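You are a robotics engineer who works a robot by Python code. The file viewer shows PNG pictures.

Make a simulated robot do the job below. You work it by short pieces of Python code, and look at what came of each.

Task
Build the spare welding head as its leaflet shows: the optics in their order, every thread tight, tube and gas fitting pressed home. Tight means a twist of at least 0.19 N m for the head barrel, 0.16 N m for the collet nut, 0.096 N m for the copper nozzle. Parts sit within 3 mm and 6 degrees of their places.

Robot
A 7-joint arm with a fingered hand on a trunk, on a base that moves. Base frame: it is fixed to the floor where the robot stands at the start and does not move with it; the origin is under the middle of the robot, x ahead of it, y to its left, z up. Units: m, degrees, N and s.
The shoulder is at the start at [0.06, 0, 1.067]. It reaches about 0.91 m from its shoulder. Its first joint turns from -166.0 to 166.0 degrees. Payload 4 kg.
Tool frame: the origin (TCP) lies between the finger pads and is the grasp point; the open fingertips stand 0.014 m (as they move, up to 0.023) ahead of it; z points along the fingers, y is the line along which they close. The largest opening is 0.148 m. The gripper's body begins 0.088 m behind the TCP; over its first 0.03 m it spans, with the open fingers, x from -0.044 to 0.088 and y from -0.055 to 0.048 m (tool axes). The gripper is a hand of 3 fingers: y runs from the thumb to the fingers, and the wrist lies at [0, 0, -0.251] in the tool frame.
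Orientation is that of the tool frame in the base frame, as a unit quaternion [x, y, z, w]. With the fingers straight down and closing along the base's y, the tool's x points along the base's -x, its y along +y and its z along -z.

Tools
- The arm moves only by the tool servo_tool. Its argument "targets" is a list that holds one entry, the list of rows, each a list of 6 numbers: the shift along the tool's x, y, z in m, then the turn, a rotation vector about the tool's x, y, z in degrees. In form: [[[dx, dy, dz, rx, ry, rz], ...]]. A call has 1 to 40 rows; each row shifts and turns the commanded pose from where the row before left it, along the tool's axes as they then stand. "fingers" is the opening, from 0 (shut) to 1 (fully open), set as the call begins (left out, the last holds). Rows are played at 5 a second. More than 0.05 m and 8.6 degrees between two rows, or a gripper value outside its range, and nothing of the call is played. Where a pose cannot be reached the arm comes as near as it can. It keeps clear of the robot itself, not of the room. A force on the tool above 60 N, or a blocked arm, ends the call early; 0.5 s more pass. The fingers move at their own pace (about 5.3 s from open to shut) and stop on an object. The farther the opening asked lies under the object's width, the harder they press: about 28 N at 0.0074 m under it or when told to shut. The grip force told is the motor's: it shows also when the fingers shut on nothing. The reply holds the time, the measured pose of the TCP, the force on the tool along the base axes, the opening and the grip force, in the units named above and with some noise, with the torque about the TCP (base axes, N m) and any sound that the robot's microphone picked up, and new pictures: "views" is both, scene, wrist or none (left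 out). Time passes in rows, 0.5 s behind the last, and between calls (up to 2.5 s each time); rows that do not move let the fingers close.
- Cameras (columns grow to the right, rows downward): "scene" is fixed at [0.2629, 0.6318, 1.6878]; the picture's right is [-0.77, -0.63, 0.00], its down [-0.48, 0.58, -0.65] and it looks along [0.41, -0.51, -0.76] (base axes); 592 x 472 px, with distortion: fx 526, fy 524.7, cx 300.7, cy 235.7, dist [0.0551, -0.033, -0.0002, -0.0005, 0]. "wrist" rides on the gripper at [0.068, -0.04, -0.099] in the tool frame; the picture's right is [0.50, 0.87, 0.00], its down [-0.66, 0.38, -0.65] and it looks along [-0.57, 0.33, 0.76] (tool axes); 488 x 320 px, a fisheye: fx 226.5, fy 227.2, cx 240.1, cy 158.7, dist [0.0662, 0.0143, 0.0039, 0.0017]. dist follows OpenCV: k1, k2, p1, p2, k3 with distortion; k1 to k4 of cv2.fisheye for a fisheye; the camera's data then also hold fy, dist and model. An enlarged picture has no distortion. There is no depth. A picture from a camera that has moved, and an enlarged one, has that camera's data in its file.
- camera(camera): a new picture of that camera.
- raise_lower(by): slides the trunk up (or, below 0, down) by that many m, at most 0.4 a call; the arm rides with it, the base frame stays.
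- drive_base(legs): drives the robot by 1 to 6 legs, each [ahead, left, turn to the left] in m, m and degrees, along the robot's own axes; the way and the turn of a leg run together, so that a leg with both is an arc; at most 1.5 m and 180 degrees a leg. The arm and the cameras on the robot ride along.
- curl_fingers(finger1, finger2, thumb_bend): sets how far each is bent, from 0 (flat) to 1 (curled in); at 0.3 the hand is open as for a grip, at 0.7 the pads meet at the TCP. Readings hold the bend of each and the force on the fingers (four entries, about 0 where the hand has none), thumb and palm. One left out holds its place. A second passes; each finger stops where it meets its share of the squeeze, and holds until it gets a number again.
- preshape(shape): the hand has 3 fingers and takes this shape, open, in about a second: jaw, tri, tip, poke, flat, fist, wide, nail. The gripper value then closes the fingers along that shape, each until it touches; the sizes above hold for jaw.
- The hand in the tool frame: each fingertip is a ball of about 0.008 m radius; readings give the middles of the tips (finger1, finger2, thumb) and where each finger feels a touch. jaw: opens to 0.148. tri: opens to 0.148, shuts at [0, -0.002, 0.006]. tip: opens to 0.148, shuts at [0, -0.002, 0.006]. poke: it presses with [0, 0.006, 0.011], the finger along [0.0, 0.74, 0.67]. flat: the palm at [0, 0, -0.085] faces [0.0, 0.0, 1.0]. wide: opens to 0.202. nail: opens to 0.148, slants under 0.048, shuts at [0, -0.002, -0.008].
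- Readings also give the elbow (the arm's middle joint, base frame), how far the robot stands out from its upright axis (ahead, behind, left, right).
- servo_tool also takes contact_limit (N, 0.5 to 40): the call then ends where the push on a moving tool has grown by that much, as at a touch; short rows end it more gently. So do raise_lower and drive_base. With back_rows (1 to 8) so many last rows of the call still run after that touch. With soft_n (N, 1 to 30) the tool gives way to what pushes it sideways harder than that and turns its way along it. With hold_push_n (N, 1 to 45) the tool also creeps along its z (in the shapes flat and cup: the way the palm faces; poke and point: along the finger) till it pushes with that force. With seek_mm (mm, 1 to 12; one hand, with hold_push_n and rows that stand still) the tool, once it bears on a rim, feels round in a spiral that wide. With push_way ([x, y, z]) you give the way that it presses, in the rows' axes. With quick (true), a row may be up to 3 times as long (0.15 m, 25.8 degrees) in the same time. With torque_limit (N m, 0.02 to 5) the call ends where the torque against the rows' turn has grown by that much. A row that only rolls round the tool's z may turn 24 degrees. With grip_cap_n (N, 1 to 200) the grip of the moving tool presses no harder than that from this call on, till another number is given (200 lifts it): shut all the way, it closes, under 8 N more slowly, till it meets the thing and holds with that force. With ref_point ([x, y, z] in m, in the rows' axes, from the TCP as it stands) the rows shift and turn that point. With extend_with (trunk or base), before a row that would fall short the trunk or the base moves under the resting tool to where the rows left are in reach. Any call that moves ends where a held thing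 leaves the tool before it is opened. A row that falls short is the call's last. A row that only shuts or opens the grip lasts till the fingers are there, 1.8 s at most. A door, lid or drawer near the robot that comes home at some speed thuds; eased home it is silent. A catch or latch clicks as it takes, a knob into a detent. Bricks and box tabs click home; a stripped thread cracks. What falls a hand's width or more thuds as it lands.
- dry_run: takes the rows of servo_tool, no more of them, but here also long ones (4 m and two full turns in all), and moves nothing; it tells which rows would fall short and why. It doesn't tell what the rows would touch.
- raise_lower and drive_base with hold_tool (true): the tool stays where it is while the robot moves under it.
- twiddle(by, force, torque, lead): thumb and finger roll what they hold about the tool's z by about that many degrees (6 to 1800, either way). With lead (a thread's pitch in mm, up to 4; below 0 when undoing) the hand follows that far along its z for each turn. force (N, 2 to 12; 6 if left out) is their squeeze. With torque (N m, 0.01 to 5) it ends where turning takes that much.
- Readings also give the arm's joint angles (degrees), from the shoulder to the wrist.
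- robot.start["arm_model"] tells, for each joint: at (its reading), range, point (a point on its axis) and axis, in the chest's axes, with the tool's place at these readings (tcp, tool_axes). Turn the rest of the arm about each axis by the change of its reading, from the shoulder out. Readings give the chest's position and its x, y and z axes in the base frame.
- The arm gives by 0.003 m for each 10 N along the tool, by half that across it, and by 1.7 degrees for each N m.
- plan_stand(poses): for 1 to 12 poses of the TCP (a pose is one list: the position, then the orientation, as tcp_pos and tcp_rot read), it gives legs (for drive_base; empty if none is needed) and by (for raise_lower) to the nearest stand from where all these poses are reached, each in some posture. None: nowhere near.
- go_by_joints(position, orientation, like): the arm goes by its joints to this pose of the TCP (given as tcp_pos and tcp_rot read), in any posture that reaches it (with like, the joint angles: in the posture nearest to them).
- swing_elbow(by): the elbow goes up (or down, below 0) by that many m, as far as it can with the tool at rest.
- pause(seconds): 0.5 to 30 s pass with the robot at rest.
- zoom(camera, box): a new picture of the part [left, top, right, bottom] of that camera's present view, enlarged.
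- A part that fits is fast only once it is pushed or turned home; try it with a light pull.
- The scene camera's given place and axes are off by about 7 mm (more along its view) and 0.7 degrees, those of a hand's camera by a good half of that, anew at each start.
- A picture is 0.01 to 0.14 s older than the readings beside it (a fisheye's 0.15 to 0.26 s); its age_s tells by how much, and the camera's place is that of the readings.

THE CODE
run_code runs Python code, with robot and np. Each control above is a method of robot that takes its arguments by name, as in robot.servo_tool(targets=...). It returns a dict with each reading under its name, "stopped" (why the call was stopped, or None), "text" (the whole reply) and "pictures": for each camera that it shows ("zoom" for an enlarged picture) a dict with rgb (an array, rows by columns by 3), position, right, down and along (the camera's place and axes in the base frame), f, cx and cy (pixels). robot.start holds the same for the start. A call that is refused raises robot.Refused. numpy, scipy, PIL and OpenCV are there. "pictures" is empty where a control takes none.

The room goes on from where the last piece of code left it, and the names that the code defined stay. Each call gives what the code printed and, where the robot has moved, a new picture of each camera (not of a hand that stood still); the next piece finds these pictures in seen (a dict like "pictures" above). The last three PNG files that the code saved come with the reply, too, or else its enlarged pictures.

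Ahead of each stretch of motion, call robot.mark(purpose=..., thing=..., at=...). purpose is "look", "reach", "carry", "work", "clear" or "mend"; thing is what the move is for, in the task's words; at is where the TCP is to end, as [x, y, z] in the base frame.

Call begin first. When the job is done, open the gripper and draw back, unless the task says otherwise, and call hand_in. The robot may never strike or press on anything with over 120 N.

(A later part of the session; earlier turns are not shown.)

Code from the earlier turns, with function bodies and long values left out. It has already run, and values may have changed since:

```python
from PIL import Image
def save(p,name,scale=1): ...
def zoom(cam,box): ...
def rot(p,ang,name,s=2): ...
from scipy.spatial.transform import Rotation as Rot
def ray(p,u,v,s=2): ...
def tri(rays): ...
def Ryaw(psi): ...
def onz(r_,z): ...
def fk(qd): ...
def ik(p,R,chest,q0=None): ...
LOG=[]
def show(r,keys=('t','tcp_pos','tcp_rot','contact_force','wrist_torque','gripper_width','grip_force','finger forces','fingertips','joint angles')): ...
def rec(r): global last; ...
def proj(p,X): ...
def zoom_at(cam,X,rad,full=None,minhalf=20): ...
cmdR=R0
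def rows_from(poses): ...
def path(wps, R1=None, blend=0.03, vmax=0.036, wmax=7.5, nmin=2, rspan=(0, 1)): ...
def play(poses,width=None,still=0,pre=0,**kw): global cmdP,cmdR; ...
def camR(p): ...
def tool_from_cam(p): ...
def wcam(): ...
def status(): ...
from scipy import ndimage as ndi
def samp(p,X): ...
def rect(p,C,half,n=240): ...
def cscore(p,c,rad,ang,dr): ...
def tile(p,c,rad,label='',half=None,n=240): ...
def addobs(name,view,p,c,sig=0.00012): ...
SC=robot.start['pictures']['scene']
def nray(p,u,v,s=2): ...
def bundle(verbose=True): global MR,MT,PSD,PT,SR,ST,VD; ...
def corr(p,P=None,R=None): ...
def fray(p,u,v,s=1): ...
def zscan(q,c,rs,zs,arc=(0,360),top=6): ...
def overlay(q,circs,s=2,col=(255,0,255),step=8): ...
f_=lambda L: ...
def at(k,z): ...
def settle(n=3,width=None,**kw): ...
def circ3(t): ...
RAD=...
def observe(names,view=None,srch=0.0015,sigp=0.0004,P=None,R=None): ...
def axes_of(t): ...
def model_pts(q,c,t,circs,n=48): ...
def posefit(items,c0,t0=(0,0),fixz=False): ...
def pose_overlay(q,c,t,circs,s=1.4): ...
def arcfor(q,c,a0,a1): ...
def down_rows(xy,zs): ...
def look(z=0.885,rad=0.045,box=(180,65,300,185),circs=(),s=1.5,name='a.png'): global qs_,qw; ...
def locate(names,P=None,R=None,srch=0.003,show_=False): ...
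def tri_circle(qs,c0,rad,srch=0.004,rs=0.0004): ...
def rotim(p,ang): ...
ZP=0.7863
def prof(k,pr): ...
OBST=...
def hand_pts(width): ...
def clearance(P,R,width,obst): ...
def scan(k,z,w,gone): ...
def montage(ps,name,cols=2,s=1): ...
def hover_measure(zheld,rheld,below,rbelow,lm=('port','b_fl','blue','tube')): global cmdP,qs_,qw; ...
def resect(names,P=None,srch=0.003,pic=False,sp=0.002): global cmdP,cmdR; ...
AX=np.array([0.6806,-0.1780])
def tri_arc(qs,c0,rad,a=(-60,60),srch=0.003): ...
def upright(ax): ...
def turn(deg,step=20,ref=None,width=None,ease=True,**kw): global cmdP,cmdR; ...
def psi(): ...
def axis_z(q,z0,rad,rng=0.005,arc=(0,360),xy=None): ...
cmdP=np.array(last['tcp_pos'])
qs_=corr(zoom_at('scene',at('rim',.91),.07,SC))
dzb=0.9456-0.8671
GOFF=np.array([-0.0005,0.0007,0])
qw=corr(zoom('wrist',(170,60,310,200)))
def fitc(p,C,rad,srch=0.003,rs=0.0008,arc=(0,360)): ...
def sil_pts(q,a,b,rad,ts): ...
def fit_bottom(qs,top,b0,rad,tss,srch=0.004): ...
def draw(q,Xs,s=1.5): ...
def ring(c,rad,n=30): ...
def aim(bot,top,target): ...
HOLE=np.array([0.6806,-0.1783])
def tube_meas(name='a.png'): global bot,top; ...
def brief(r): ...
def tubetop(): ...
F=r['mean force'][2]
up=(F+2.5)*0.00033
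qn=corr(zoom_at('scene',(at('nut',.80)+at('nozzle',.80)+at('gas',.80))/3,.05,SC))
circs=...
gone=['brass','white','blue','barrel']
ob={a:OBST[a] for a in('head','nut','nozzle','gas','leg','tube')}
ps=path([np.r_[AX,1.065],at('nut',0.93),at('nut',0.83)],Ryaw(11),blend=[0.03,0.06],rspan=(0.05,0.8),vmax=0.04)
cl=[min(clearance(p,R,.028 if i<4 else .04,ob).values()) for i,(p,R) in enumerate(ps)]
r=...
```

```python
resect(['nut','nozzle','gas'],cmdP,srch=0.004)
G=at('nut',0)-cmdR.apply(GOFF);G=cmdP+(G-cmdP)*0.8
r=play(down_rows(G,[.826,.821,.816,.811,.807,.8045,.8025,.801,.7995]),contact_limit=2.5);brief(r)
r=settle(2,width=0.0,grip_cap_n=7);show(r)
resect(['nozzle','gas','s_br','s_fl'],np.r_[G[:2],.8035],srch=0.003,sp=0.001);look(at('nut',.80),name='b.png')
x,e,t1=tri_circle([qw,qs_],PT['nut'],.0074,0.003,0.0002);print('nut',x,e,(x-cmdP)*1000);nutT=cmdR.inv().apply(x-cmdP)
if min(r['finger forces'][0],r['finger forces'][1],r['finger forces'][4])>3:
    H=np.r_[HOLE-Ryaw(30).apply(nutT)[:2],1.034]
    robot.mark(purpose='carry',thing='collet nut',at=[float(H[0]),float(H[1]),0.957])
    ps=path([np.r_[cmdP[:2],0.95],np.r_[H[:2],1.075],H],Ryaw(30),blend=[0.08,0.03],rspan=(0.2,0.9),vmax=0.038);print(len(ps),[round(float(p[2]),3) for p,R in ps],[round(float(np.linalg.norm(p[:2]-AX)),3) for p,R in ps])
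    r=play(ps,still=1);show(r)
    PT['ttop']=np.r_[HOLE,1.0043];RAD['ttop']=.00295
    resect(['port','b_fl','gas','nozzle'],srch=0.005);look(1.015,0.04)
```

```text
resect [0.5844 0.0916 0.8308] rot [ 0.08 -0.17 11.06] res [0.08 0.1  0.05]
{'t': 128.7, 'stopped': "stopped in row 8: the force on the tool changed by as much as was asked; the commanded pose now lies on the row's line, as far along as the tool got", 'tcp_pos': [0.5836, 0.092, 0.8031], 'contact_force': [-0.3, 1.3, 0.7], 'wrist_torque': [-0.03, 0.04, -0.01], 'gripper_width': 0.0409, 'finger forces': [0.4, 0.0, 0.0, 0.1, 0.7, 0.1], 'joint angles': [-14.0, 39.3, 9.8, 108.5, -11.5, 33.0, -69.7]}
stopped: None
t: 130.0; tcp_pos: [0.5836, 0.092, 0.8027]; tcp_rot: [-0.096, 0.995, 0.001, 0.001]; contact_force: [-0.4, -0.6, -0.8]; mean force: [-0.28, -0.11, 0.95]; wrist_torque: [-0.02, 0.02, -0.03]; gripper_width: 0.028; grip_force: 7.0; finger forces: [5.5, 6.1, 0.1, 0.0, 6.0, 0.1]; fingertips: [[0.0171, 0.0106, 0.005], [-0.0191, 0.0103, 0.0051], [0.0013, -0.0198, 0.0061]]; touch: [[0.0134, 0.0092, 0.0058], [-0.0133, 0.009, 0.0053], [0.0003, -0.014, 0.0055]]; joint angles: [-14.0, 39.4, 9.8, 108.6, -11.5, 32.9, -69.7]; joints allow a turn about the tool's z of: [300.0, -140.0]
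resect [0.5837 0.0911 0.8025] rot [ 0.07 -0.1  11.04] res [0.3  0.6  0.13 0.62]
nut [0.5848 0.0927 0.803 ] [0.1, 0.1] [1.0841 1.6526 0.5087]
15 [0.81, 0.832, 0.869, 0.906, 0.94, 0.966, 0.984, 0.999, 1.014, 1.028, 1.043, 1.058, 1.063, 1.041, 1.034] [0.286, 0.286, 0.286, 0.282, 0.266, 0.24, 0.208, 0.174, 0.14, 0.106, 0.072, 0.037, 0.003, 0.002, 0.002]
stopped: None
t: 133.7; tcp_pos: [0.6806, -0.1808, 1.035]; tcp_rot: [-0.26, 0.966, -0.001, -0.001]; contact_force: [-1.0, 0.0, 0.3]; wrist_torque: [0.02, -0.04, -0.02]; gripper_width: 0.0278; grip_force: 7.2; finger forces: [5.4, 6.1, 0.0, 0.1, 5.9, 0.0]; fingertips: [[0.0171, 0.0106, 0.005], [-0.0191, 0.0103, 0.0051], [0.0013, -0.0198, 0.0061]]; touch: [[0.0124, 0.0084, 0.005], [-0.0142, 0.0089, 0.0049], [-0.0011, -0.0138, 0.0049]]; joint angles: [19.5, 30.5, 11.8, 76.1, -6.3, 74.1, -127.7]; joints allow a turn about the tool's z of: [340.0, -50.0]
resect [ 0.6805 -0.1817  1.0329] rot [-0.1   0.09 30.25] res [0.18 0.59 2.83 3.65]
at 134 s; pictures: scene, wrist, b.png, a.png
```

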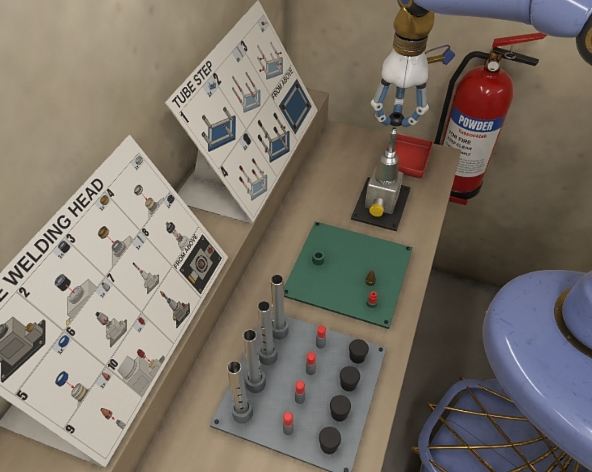

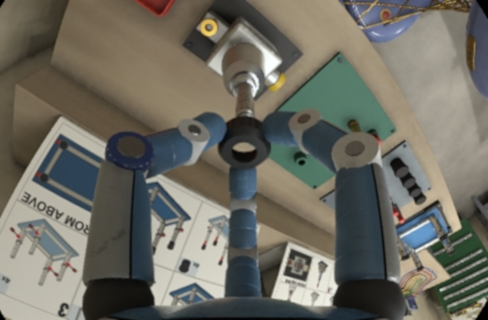

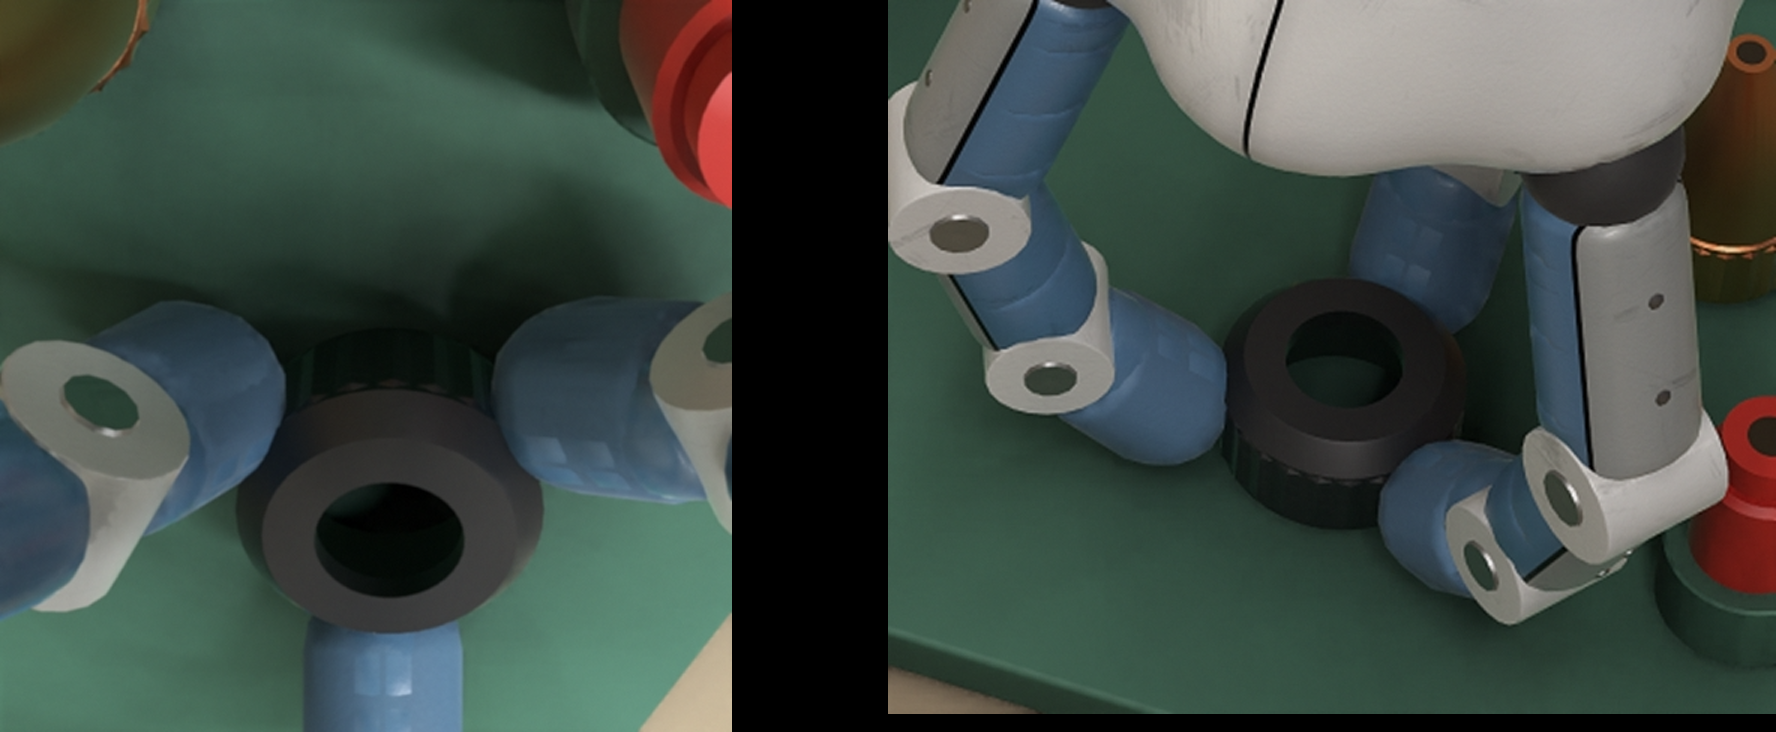

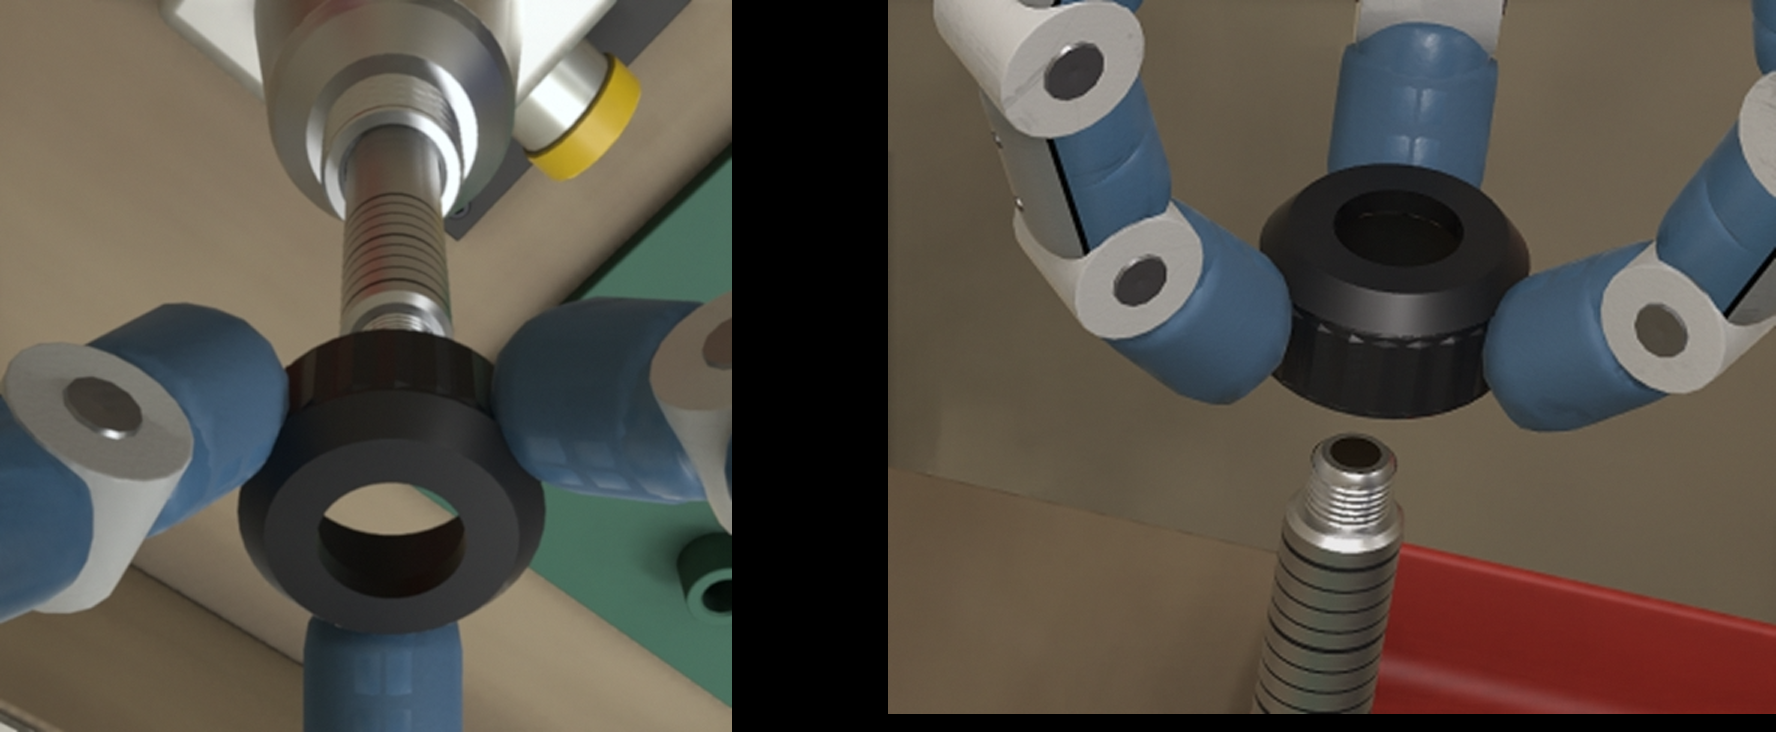

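```python
def latdir(q,xy):
    v=np.array(xy)-q['position'][:2];v/=np.linalg.norm(v);return np.array([v[1],-v[0]])
def tube_lat(q,z0,z1,rad=.007,xy=None,rng=.003):
    xy=HOLE if xy is None else xy;n=latdir(q,xy);g=np.arange(-rng,rng,.00005);ts=np.linspace(0,z1-z0,30);S=[]
    dr=max(.00025,.8*np.linalg.norm(np.r_[xy,z0]-q['position'])/q['f'])
    for d in g:
        X,E=sil_pts(q,np.r_[xy+n*d,z0],np.r_[xy+n*d,z1],rad,ts);S.append(np.sqrt(np.linalg.norm(samp(q,X+E*dr)-samp(q,X-E*dr),axis=-1)+2).mean())
    return g[np.argmax(ndi.gaussian_filter1d(S,2))]
def rel_offset(qs,zr,c0,rad,srch=.004,name='b.png'):
    A=[];b=[];ims=[]
    for q,(z0,z1) in zip(qs,zr):
        n=latdir(q,HOLE);dt=tube_lat(q,z0,z1);c,rr,s=fitc(q,c0,rad,srch,0.0002);A.append(n);b.append((c[:2]-HOLE)@n-dt);print('tube',round(dt*1000,2),'part',round((c[:2]-HOLE)@n*1000,2),round(rr*1000,2))
        ims.append(draw(q,[sil_pts(q,np.r_[HOLE+n*dt,z0],np.r_[HOLE+n*dt,z1],.007,np.linspace(0,z1-z0,12))[0],ring(c,rr)],1.3))
    montage(ims,name,2);return np.linalg.solve(A,b)
resect(['port','b_fl','b_bl'],srch=0.004)
qw=corr(zoom('wrist',(180,65,300,185)))
x,e,t1=tri_circle([qw,qs_],cmdP+cmdR.apply(nutT),.0074,0.004,0.0002);print('nut',x,e,(x-cmdP)*1000)
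d=rel_offset([qw,qs_],[(.965,.993),(.97,.993)],x,.0074);print(d*1000)
```

```text
resect [ 0.68   -0.182   1.0357] rot [-0.05  0.06 30.23] res [0.2  0.49 1.39]
nut [ 0.6809 -0.1793  1.0354] [0.1, 0.1] [ 0.8401  2.6653 -0.2321]
tube -0.35 part 0.68 7.44
tube -0.2 part 0.16 7.42
[ 0.3638 -1.4959]
at 134 s; pictures: b.png
```

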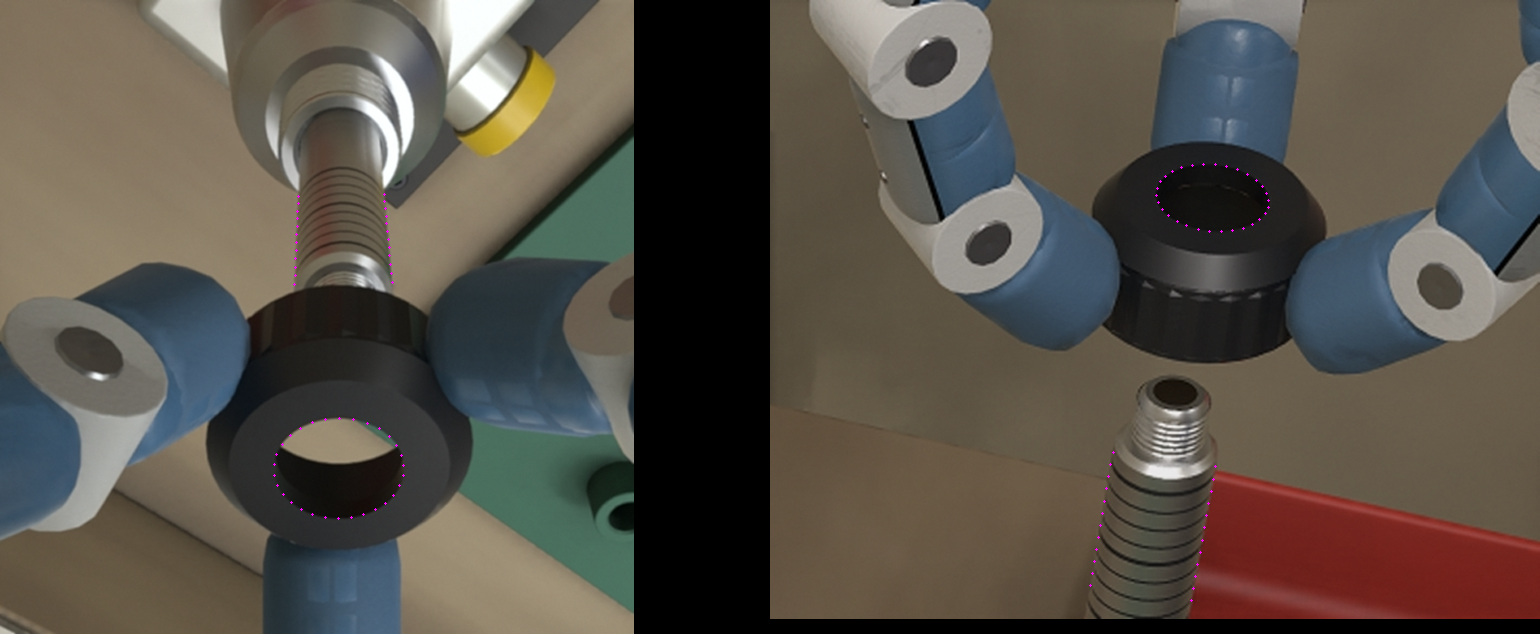

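```python
nutT=cmdR.inv().apply(x-cmdP)
T=cmdP-np.r_[d*0.85,0]
r=play(down_rows(T,[1.032,1.027,1.022,1.017,1.012,1.007,1.004]),contact_limit=3);brief(r)
resect(['port','b_fl'],cmdP,srch=0.004,sp=0.001);look(1.0,0.04,name='c.png')
x,e,t1=tri_circle([qw,qs_],cmdP+cmdR.apply(nutT),.0074,0.003,0.0002);print('nut',x,e,(x-cmdP)*1000)
xt,e,t2=tri_circle([qw,qs_],PT['ttop'],.00295,0.002,0.0002);print('tube',xt,e,(x-xt)*1000)
montage(t1+t2,'b.png',4)
d=(x-xt)[:2]
if r['stopped'] is None and np.linalg.norm(d)<0.0015:
    T=cmdP-np.r_[d*0.85,0];z0=cmdP[2]
    r=play(down_rows(T,z0-np.array([.001,.003,.005,.008,.012,.017,.022,.027,.032,.037,.040,.042,.044,.046,.048,.050,.052])),contact_limit=4);show(r)
    resect(['port','b_fl'],srch=0.004);look(0.96,0.045)
    x,e,t1=tri_arc([qw,qs_],cmdP+cmdR.apply(nutT),.0125,(-120,120),0.003);print('nut',x,e,(x-cmdP)*1000)
```

```text
{'t': 135.4, 'tcp_pos': [0.6798, -0.1807, 1.0023], 'contact_force': [-0.3, -0.8, -0.3], 'wrist_torque': [-0.01, 0.0, -0.03], 'gripper_width': 0.0275, 'finger forces': [5.4, 6.3, 0.0, 0.0, 5.6, 0.0], 'joint angles': [19.5, 31.7, 11.7, 79.8, -6.7, 69.3, -127.2]}
resect [ 0.6798 -0.1804  1.0044] rot [-0.04  0.14 30.12] res [0.05 0.04]
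nut [ 0.6801 -0.1775  1.0039] [0.0, 0.0] [ 0.3272  2.9108 -0.4849]
tube [ 0.6809 -0.1785  1.004 ] [0.1, 0.1] [-0.7093  1.0224 -0.063 ]
stopped: stopped in row 6: the force on the tool changed by as much as was asked; the commanded pose now lies on the row's line, as far along as the tool got
t: 137.0; tcp_pos: [0.681, -0.1802, 0.9968]; tcp_rot: [-0.26, 0.966, -0.001, -0.001]; contact_force: [-0.7, 0.8, 0.6]; wrist_torque: [0.03, 0.01, -0.02]; gripper_width: 0.0276; grip_force: 7.1; finger forces: [6.6, 6.6, 0.0, 0.0, 5.0, 0.1]; fingertips: [[0.018, 0.0113, 0.0051], [-0.0189, 0.0121, 0.0051], [-0.0006, -0.0184, 0.0055]]; touch: [[0.013, 0.0102, 0.0055], [-0.0139, 0.0105, 0.0056], [-0.0002, -0.0121, 0.005]]; joint angles: [19.5, 32.3, 11.7, 80.0, -6.8, 68.5, -127.2]; joints allow a turn about the tool's z of: [340.0, -50.0]; stopped in row 6: the force on the tool changed by as much as was asked; the commanded pose now lies on the row's line, as far along as the tool got
resect [ 0.6817 -0.1814  0.9975] rot [-0.07  0.12 30.13] res [0.03 0.02]
nut [ 0.6815 -0.1784  0.9972] [0.0, 0.0] [-0.1729  2.9768 -0.2792]
at 137 s; pictures: scene, wrist, c.png, b.png, a.png
```

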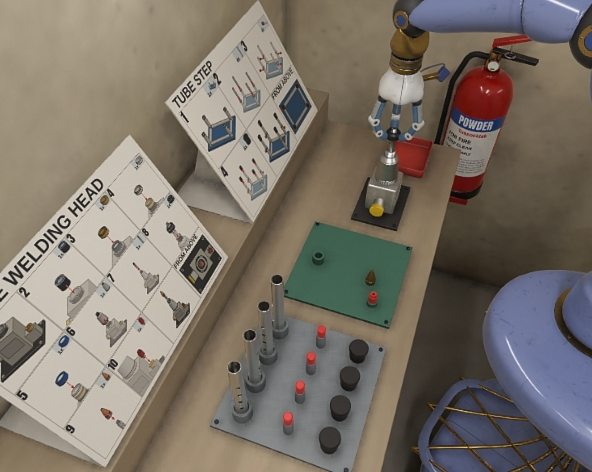

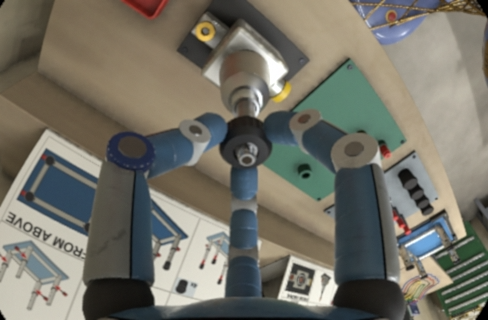

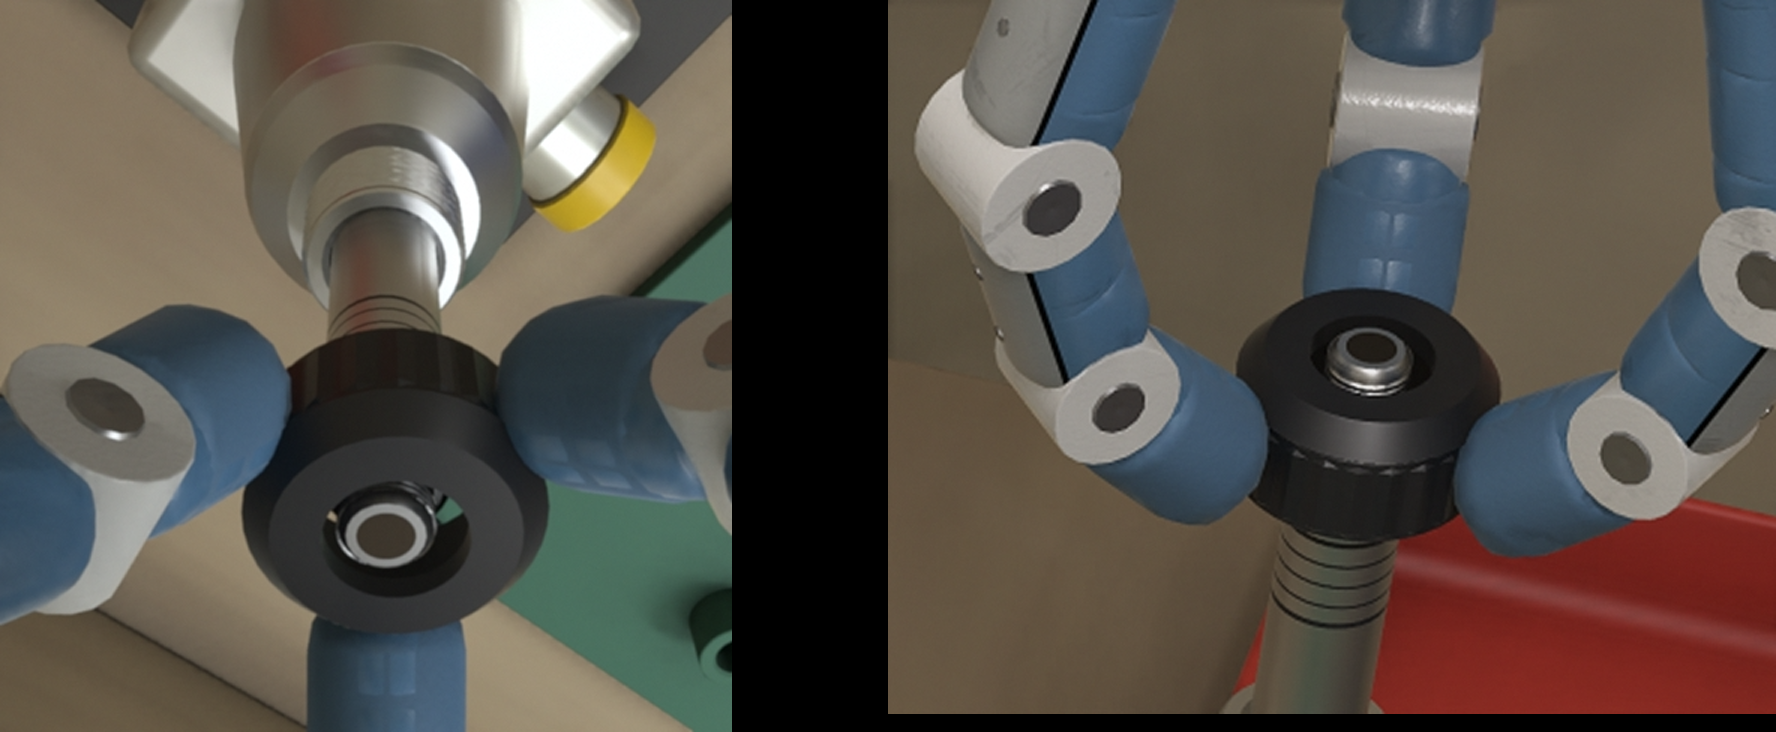

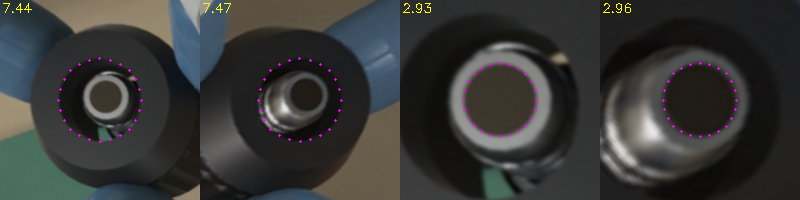

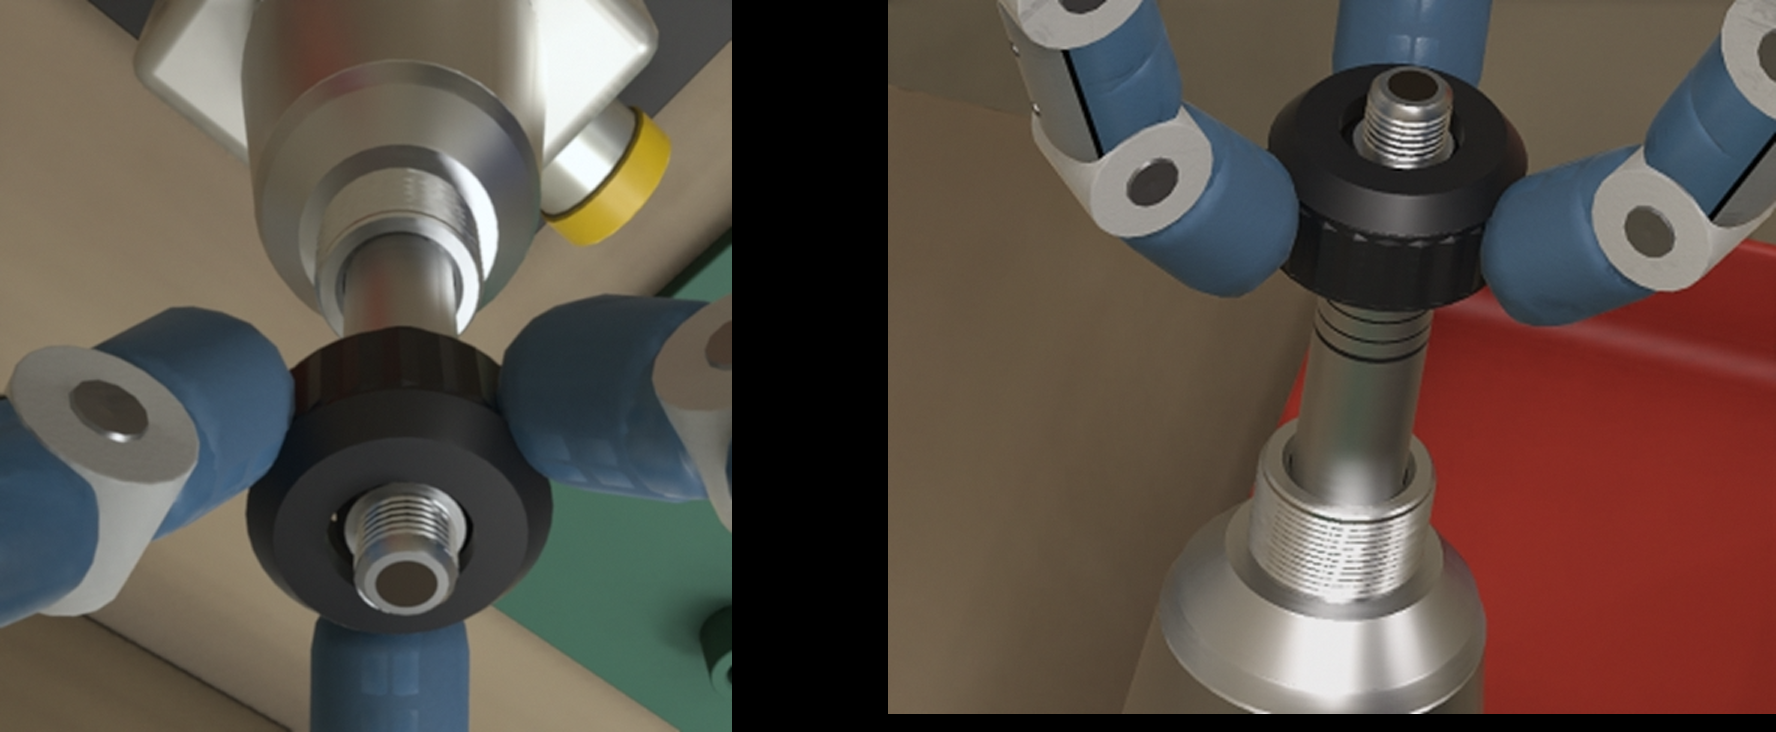

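```python
def nut_rel():
    global qw,qs_
    qw=corr(zoom('wrist',(205,105,285,195)));qs_=corr(zoom_at('scene',at('rim',.997),.03,SC))
    x,e,t1=tri_arc([qw,qs_],cmdP+cmdR.apply(nutT),.0125,(-130,130),0.002);print('nut',x,e)
    xt,e,t2=tri_circle([qw,qs_],PT['ttop'],.00295,0.002,0.0002);print('tube',xt,e,(x-xt)*1000);montage(t1+t2,'b.png',4);return x,xt
x,xt=nut_rel();d=(x-xt)[:2];nutT=cmdR.inv().apply(x-cmdP)
T=cmdP-np.r_[d,0];z0=cmdP[2]
r=play(down_rows(T,z0-np.array([-.0005,.0005,.002,.004,.007,.011,.016,.021,.026,.030,.033,.035,.037,.039,.041,.043,.045,.047])),contact_limit=4);show(r)
resect(['port','b_fl'],srch=0.004);look(0.96,0.045)
x,e,t1=tri_arc([qw,qs_],cmdP+cmdR.apply(nutT),.0125,(-120,120),0.003);print('nut',x,e,(x-cmdP)*1000)
```

```text
nut [ 0.6815 -0.1784  0.9973] [0.1, 0.1]
tube [ 0.681  -0.1784  1.0041] [0.0, 0.0] [ 0.4616 -0.0107 -6.7437]
stopped: stopped in row 18: the force on the tool changed by as much as was asked; the commanded pose now lies on the row's line, as far along as the tool got
t: 141.3; tcp_pos: [0.6797, -0.1804, 0.9529]; tcp_rot: [-0.26, 0.966, -0.001, 0.0]; contact_force: [0.6, -0.3, 1.2]; wrist_torque: [0.0, -0.02, -0.05]; gripper_width: 0.0276; grip_force: 7.2; finger forces: [6.1, 7.9, 0.0, 0.1, 5.8, 0.1]; fingertips: [[0.018, 0.0113, 0.0051], [-0.0196, 0.0102, 0.0045], [0.0006, -0.0211, 0.0059]]; touch: [[0.0132, 0.009, 0.0045], [-0.0135, 0.0086, 0.0059], [0.0003, -0.0138, 0.005]]; joint angles: [19.5, 34.6, 11.5, 84.3, -7.5, 61.9, -126.5]; joints allow a turn about the tool's z of: [340.0, -80.0]; stopped in row 18: the force on the tool changed by as much as was asked; the commanded pose now lies on the row's line, as far along as the tool got
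resect [ 0.6802 -0.1801  0.953 ] rot [-0.13  0.03 30.17] res [0.07 0.06]
nut [ 0.6821 -0.1805  0.9521] [0.2, 0.2] [ 1.8859 -0.3989 -0.8911]
at 141 s; pictures: scene, wrist, b.png, a.png
```

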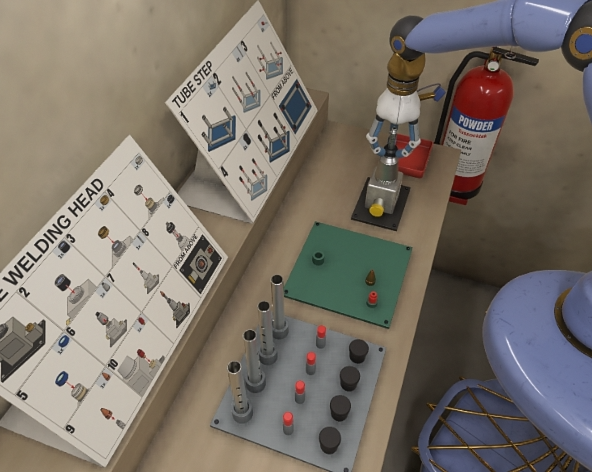

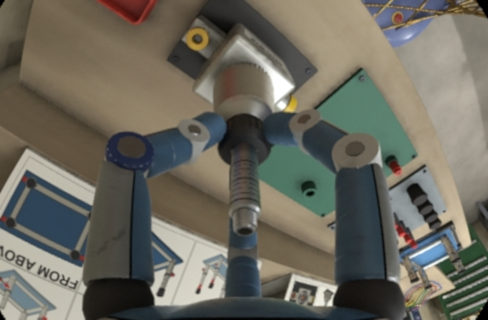

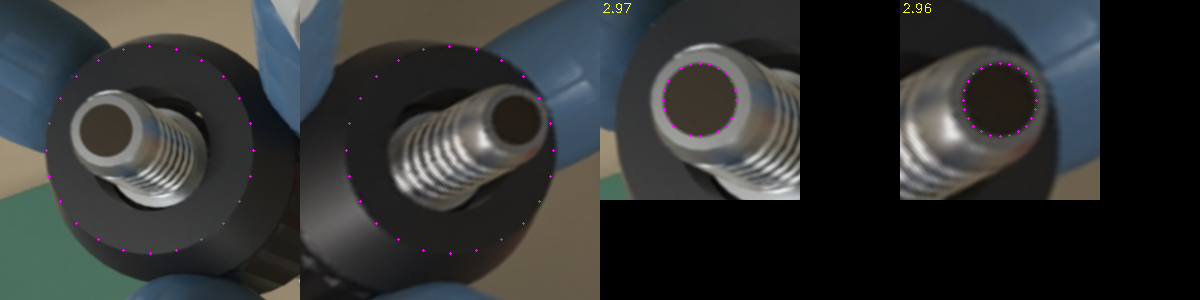

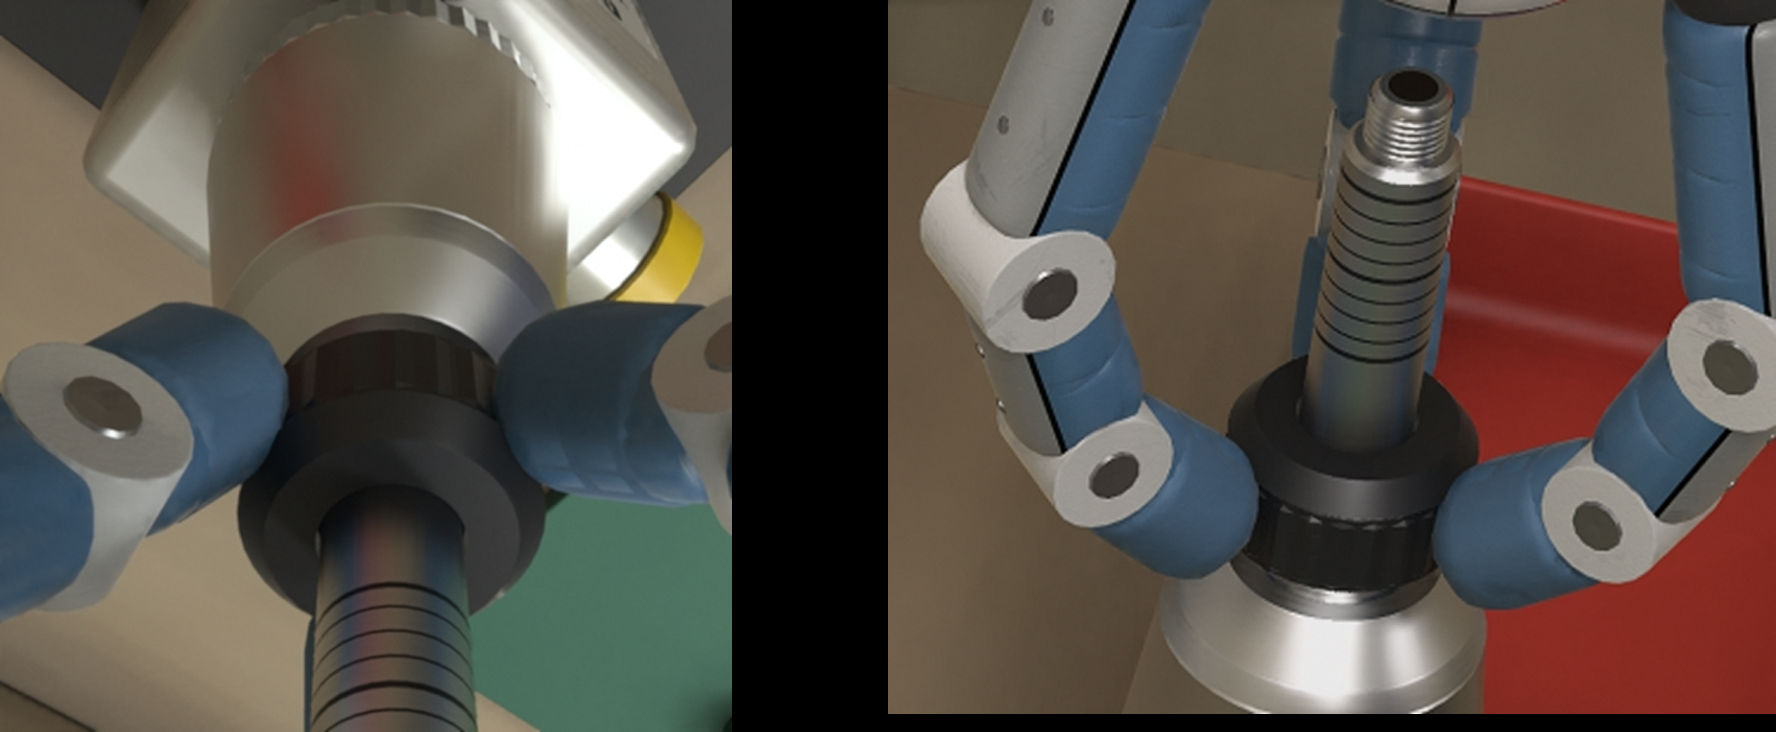

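```python
def nutz():
    q=corr(zoom_at('scene',at('rim',.955),.035,SC));zs=np.arange(.947,.956,.0001);a=np.radians(np.linspace(*arcfor(q,at('rim',.95),-60,60),60))
    S=[cscore(q,np.r_[0.6808,-0.1783,z],.0125,a,.0003) for z in zs];return round(float(zs[np.argmax(S)]),4),q
print(nutz()[0])
robot.mark(purpose='work',thing='collet nut',at=[0.6807,-0.1785,0.950])
r=play([(cmdP+[0.0003,0.0009,0],cmdR)]);brief(r)
r=turn(280,20,ref=[-0.0004,0.0006,0],hold_push_n=1.5,torque_limit=0.11);brief(r)
if not r['stopped']:
    r=settle(1,width=0.039);r=turn(-280,24);brief(r)
z,q=nutz();print(psi(),z);save(q,'a.png',1.5)
```

```text
0.9476
{'t': 141.6, 'tcp_pos': [0.6796, -0.1804, 0.9529], 'contact_force': [1.2, 0.7, 1.4], 'wrist_torque': [-0.02, -0.02, 0.05], 'gripper_width': 0.0276, 'finger forces': [6.1, 7.9, 0.0, 0.0, 5.8, 0.1], 'joint angles': [19.5, 34.6, 11.5, 84.3, -7.5, 61.9, -126.5]}
{'t': 145.1, 'tcp_pos': [0.6807, -0.1787, 0.9525], 'contact_force': [-1.6, 2.7, 1.1], 'wrist_torque': [0.05, -0.01, 0.04], 'gripper_width': 0.027, 'finger forces': [4.6, 6.4, 0.0, 0.0, 6.1, 0.0], 'joint angles': [-17.9, 42.4, -46.4, 84.1, 32.0, 67.5, 126.5]}
{'t': 149.4, 'tcp_pos': [0.6805, -0.1785, 0.9519], 'contact_force': [0.5, -0.2, 0.6], 'wrist_torque': [-0.01, 0.04, -0.01], 'gripper_width': 0.0394, 'finger forces': [0.0, 0.0, 0.0, 0.0, 0.0, 0.1], 'joint angles': [21.5, 35.0, 14.9, 84.3, -9.8, 61.9, -125.0]}
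30.379533444769407 0.9533
at 149 s; pictures: scene, wrist, a.png
```

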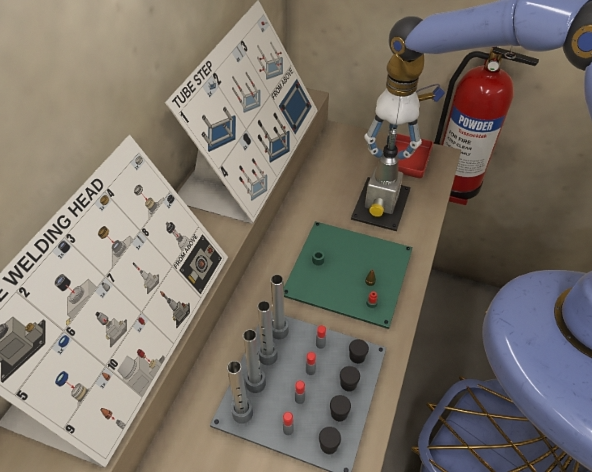

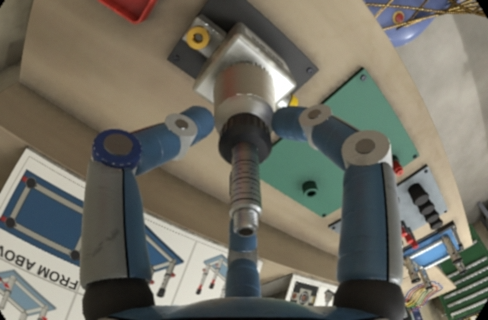

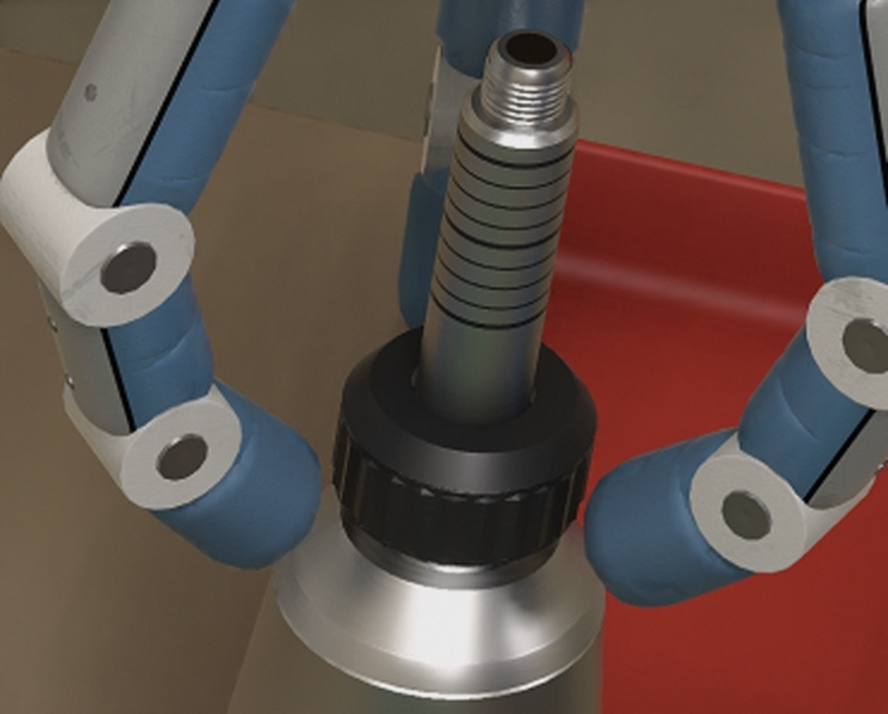

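```python
def edge_z(q,rad,z0,z1,sign,arc=25):
    zs=np.arange(z0,z1,.00005);a=np.radians(np.linspace(*arcfor(q,at('rim',.95),-arc,arc),30))
    X=np.stack([0.6808+rad*np.cos(a)[None]+0*zs[:,None],-0.1783+rad*np.sin(a)[None]+0*zs[:,None],zs[:,None]+0*a[None]],-1)
    I=np.log(samp(q,X).mean(-1)+5).mean(1);g=ndi.gaussian_filter1d(I,4,order=1)*sign;return round(float(zs[g.argmax()]),5)
print(edge_z(qs_,.0155,.931,.942,-1),edge_z(q,.0155,.931,.942,-1))
tot=280
for i in range(3):
    resect(['port','b_fl','ttop'],srch=0.004)
    zb=edge_z(q,.0155,.931,.942,-1)
    r=play([(np.r_[0.6807,-0.1788,zb+0.0155],Ryaw(psi()))],width=0.0,grip_cap_n=6.5,still=2)
    r=turn(280 if i<2 else 200,20,hold_push_n=1.5,torque_limit=0.11);brief(r)
    if r['stopped'] or r['wrist_torque'][2]>0.11 or i==2: break
    r=settle(1,width=0.039);r=turn(-280,24);tot+=280
    z,q=nutz();print(psi(),edge_z(q,.0155,.931,.942,-1))
z,q=nutz();print(tot,psi(),edge_z(q,.0155,.931,.942,-1));save(q,'a.png',1.5)
```

```text
0.93885 0.93805
resect [ 0.6812 -0.1795  0.9526] rot [-0.18 -0.06 30.3 ] res [0.26 0.25 0.08]
{'t': 153.9, 'tcp_pos': [0.6803, -0.1774, 0.9522], 'contact_force': [-0.7, 0.5, 1.2], 'wrist_torque': [-0.01, 0.04, 0.04], 'gripper_width': 0.0276, 'finger forces': [5.9, 5.7, 0.0, 0.0, 5.7, 0.0], 'joint angles': [-16.8, 41.6, -44.1, 84.1, 30.0, 66.8, 127.9]}
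30.128447629953854 0.93735
resect [ 0.6808 -0.1795  0.9511] rot [ 0.1  -0.11 29.97] res [1.13 0.52 0.07]
{'t': 162.7, 'tcp_pos': [0.6795, -0.1776, 0.9505], 'contact_force': [-1.3, -1.0, 0.6], 'wrist_torque': [0.01, -0.01, 0.05], 'gripper_width': 0.0271, 'finger forces': [5.7, 5.4, 0.0, 0.0, 6.9, 0.0], 'joint angles': [-15.3, 40.3, -41.1, 84.9, 27.8, 65.2, 129.6]}
30.01774658567724 0.93425
resect [ 0.6804 -0.178   0.9509] rot [-0.28  0.16 28.72] res [4.35 1.77 0.21]
{'t': 170.6, 'tcp_pos': [0.6809, -0.177, 0.9463], 'contact_force': [-2.1, 0.9, 3.0], 'wrist_torque': [0.03, 0.04, 0.0], 'gripper_width': 0.0265, 'finger forces': [5.4, 6.5, 0.1, 0.0, 7.0, 0.0], 'joint angles': [-3.1, 36.2, -22.0, 84.8, 14.8, 61.8, 58.3]}
840 -170.35814373229329 0.9343
at 171 s; pictures: scene, wrist, a.png
```

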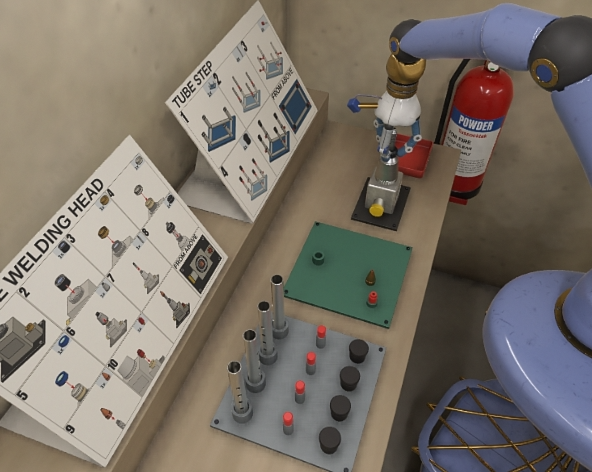

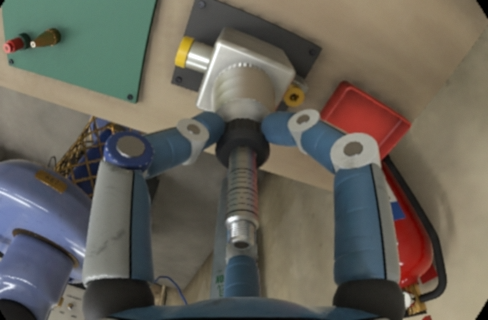

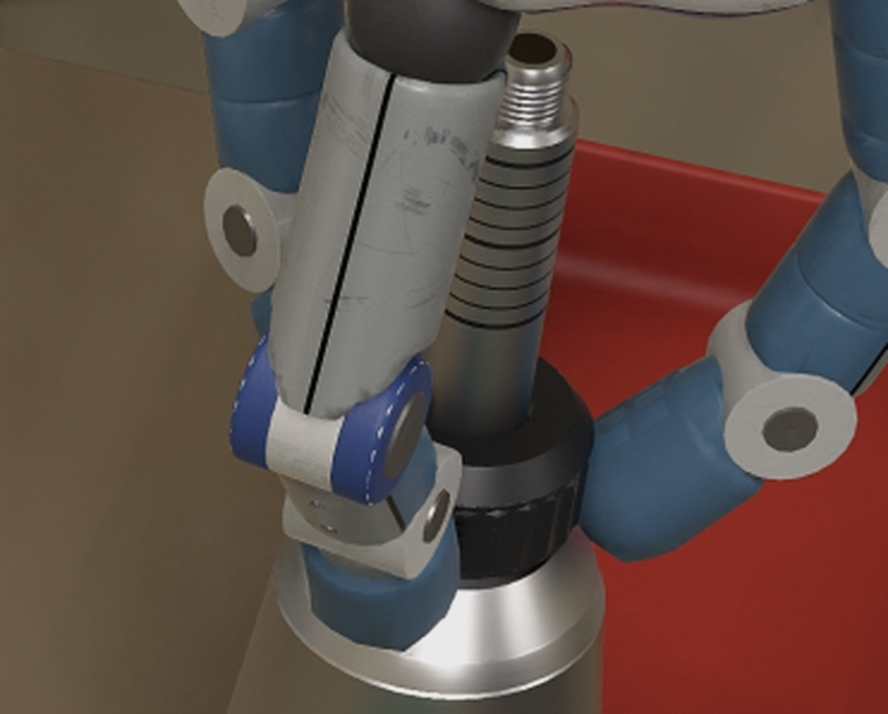

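```python
print(last.get('touch'))
def turn_rows(a,**kw):
    global cmdR
    r=rec(robot.servo_tool(targets=[[[0,0,0,0,0,float(x)] for x in a]],**kw));cmdR=Rot.from_quat(r['tcp_rot']);return r
p0=psi();r=turn_rows([5,5,5,5,4,4,3,3]+[2]*30,fingers=0.0,grip_cap_n=14,torque_limit=0.17);show(r);print((p0-psi())%360)
z,q=nutz();save(q,'a.png',1.5)
```

```text
[[0.013, 0.0069, 0.0052], [-0.0134, 0.0081, 0.0055], [-0.0005, -0.0146, 0.0062]]
stopped: stopped in row 14: the torque grew by the amount asked; the commanded pose is now the measured one
t: 175.4; tcp_pos: [0.681, -0.1767, 0.9462]; tcp_rot: [0.956, -0.292, 0.0, -0.002]; contact_force: [0.1, -0.1, 0.9]; wrist_torque: [0.0, 0.01, 0.21]; gripper_width: 0.0254; grip_force: 14.1; finger forces: [12.9, 14.2, 0.1, 0.0, 13.2, 0.1]; fingertips: [[0.0177, 0.0097, 0.0043], [-0.0176, 0.0093, 0.0061], [0.0005, -0.0187, 0.0059]]; touch: [[0.0133, 0.0081, 0.0056], [-0.0135, 0.0066, 0.0058], [0.0002, -0.0141, 0.0061]]; joint angles: [-9.2, 38.1, -31.4, 84.8, 21.3, 63.2, 97.6]; joints allow a turn about the tool's z of: [100.0, -320.0]; stopped in row 14: the torque grew by the amount asked; the commanded pose is now the measured one
43.61157083744928
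at 175 s; pictures: scene, wrist, a.png
```

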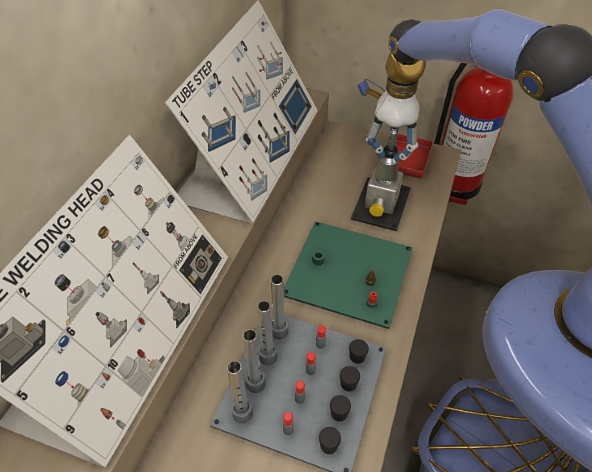

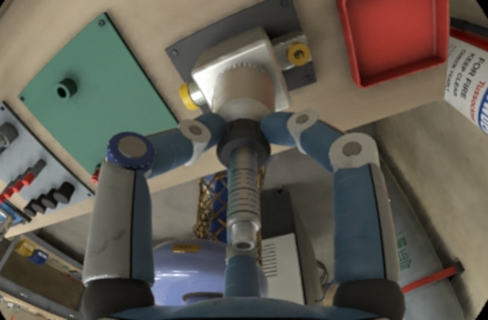

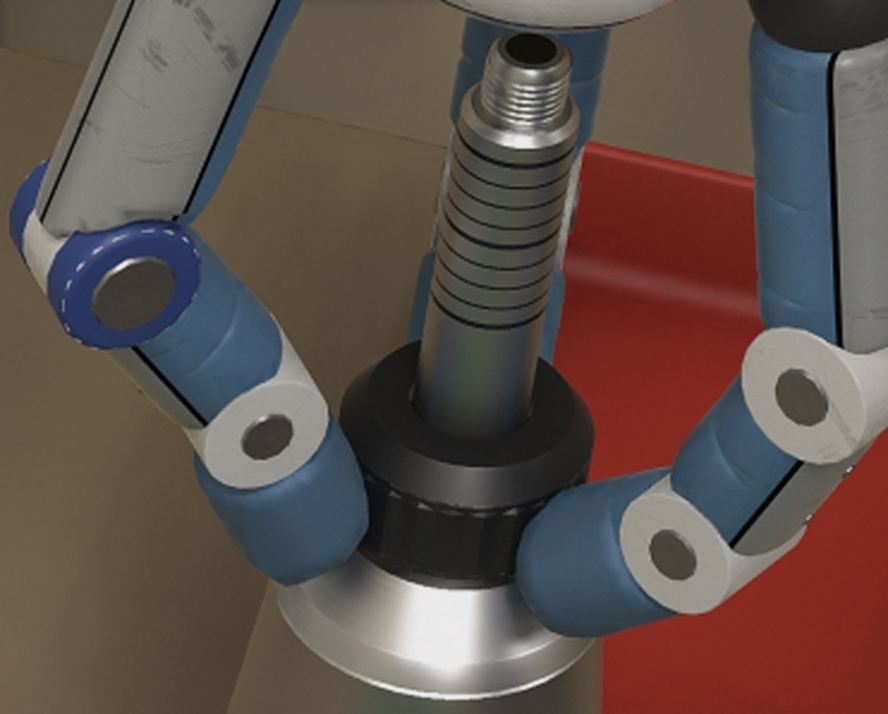

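```python
def torques(n=3):
    v=[rec(robot.pause(seconds=0.5))['wrist_torque'][2] for i in range(n)];print(v,np.mean(v));return np.mean(v)
print('unloaded',np.mean([l['wrist_torque'][2] for l in LOG if l['grip_force']<1]),np.std([l['wrist_torque'][2] for l in LOG if l['grip_force']<1]))
torques();brief(last)
```

```text
unloaded -0.0025714285714285713 0.021953568814055482
[0.21, 0.19, 0.15] 0.18333333333333335
{'t': 176.9, 'tcp_pos': [0.681, -0.1766, 0.9462], 'contact_force': [0.7, -1.8, 0.4], 'mean force': [0.1, 0.01, 0.66], 'wrist_torque': [-0.03, 0.03, 0.15], 'gripper_width': 0.0254, 'finger forces': [13.2, 14.1, 0.1, 0.0, 13.3, 0.1], 'joint angles': [-9.2, 38.1, -31.4, 84.8, 21.3, 63.2, 97.6]}
at 177 s; pictures: scene, wrist
```

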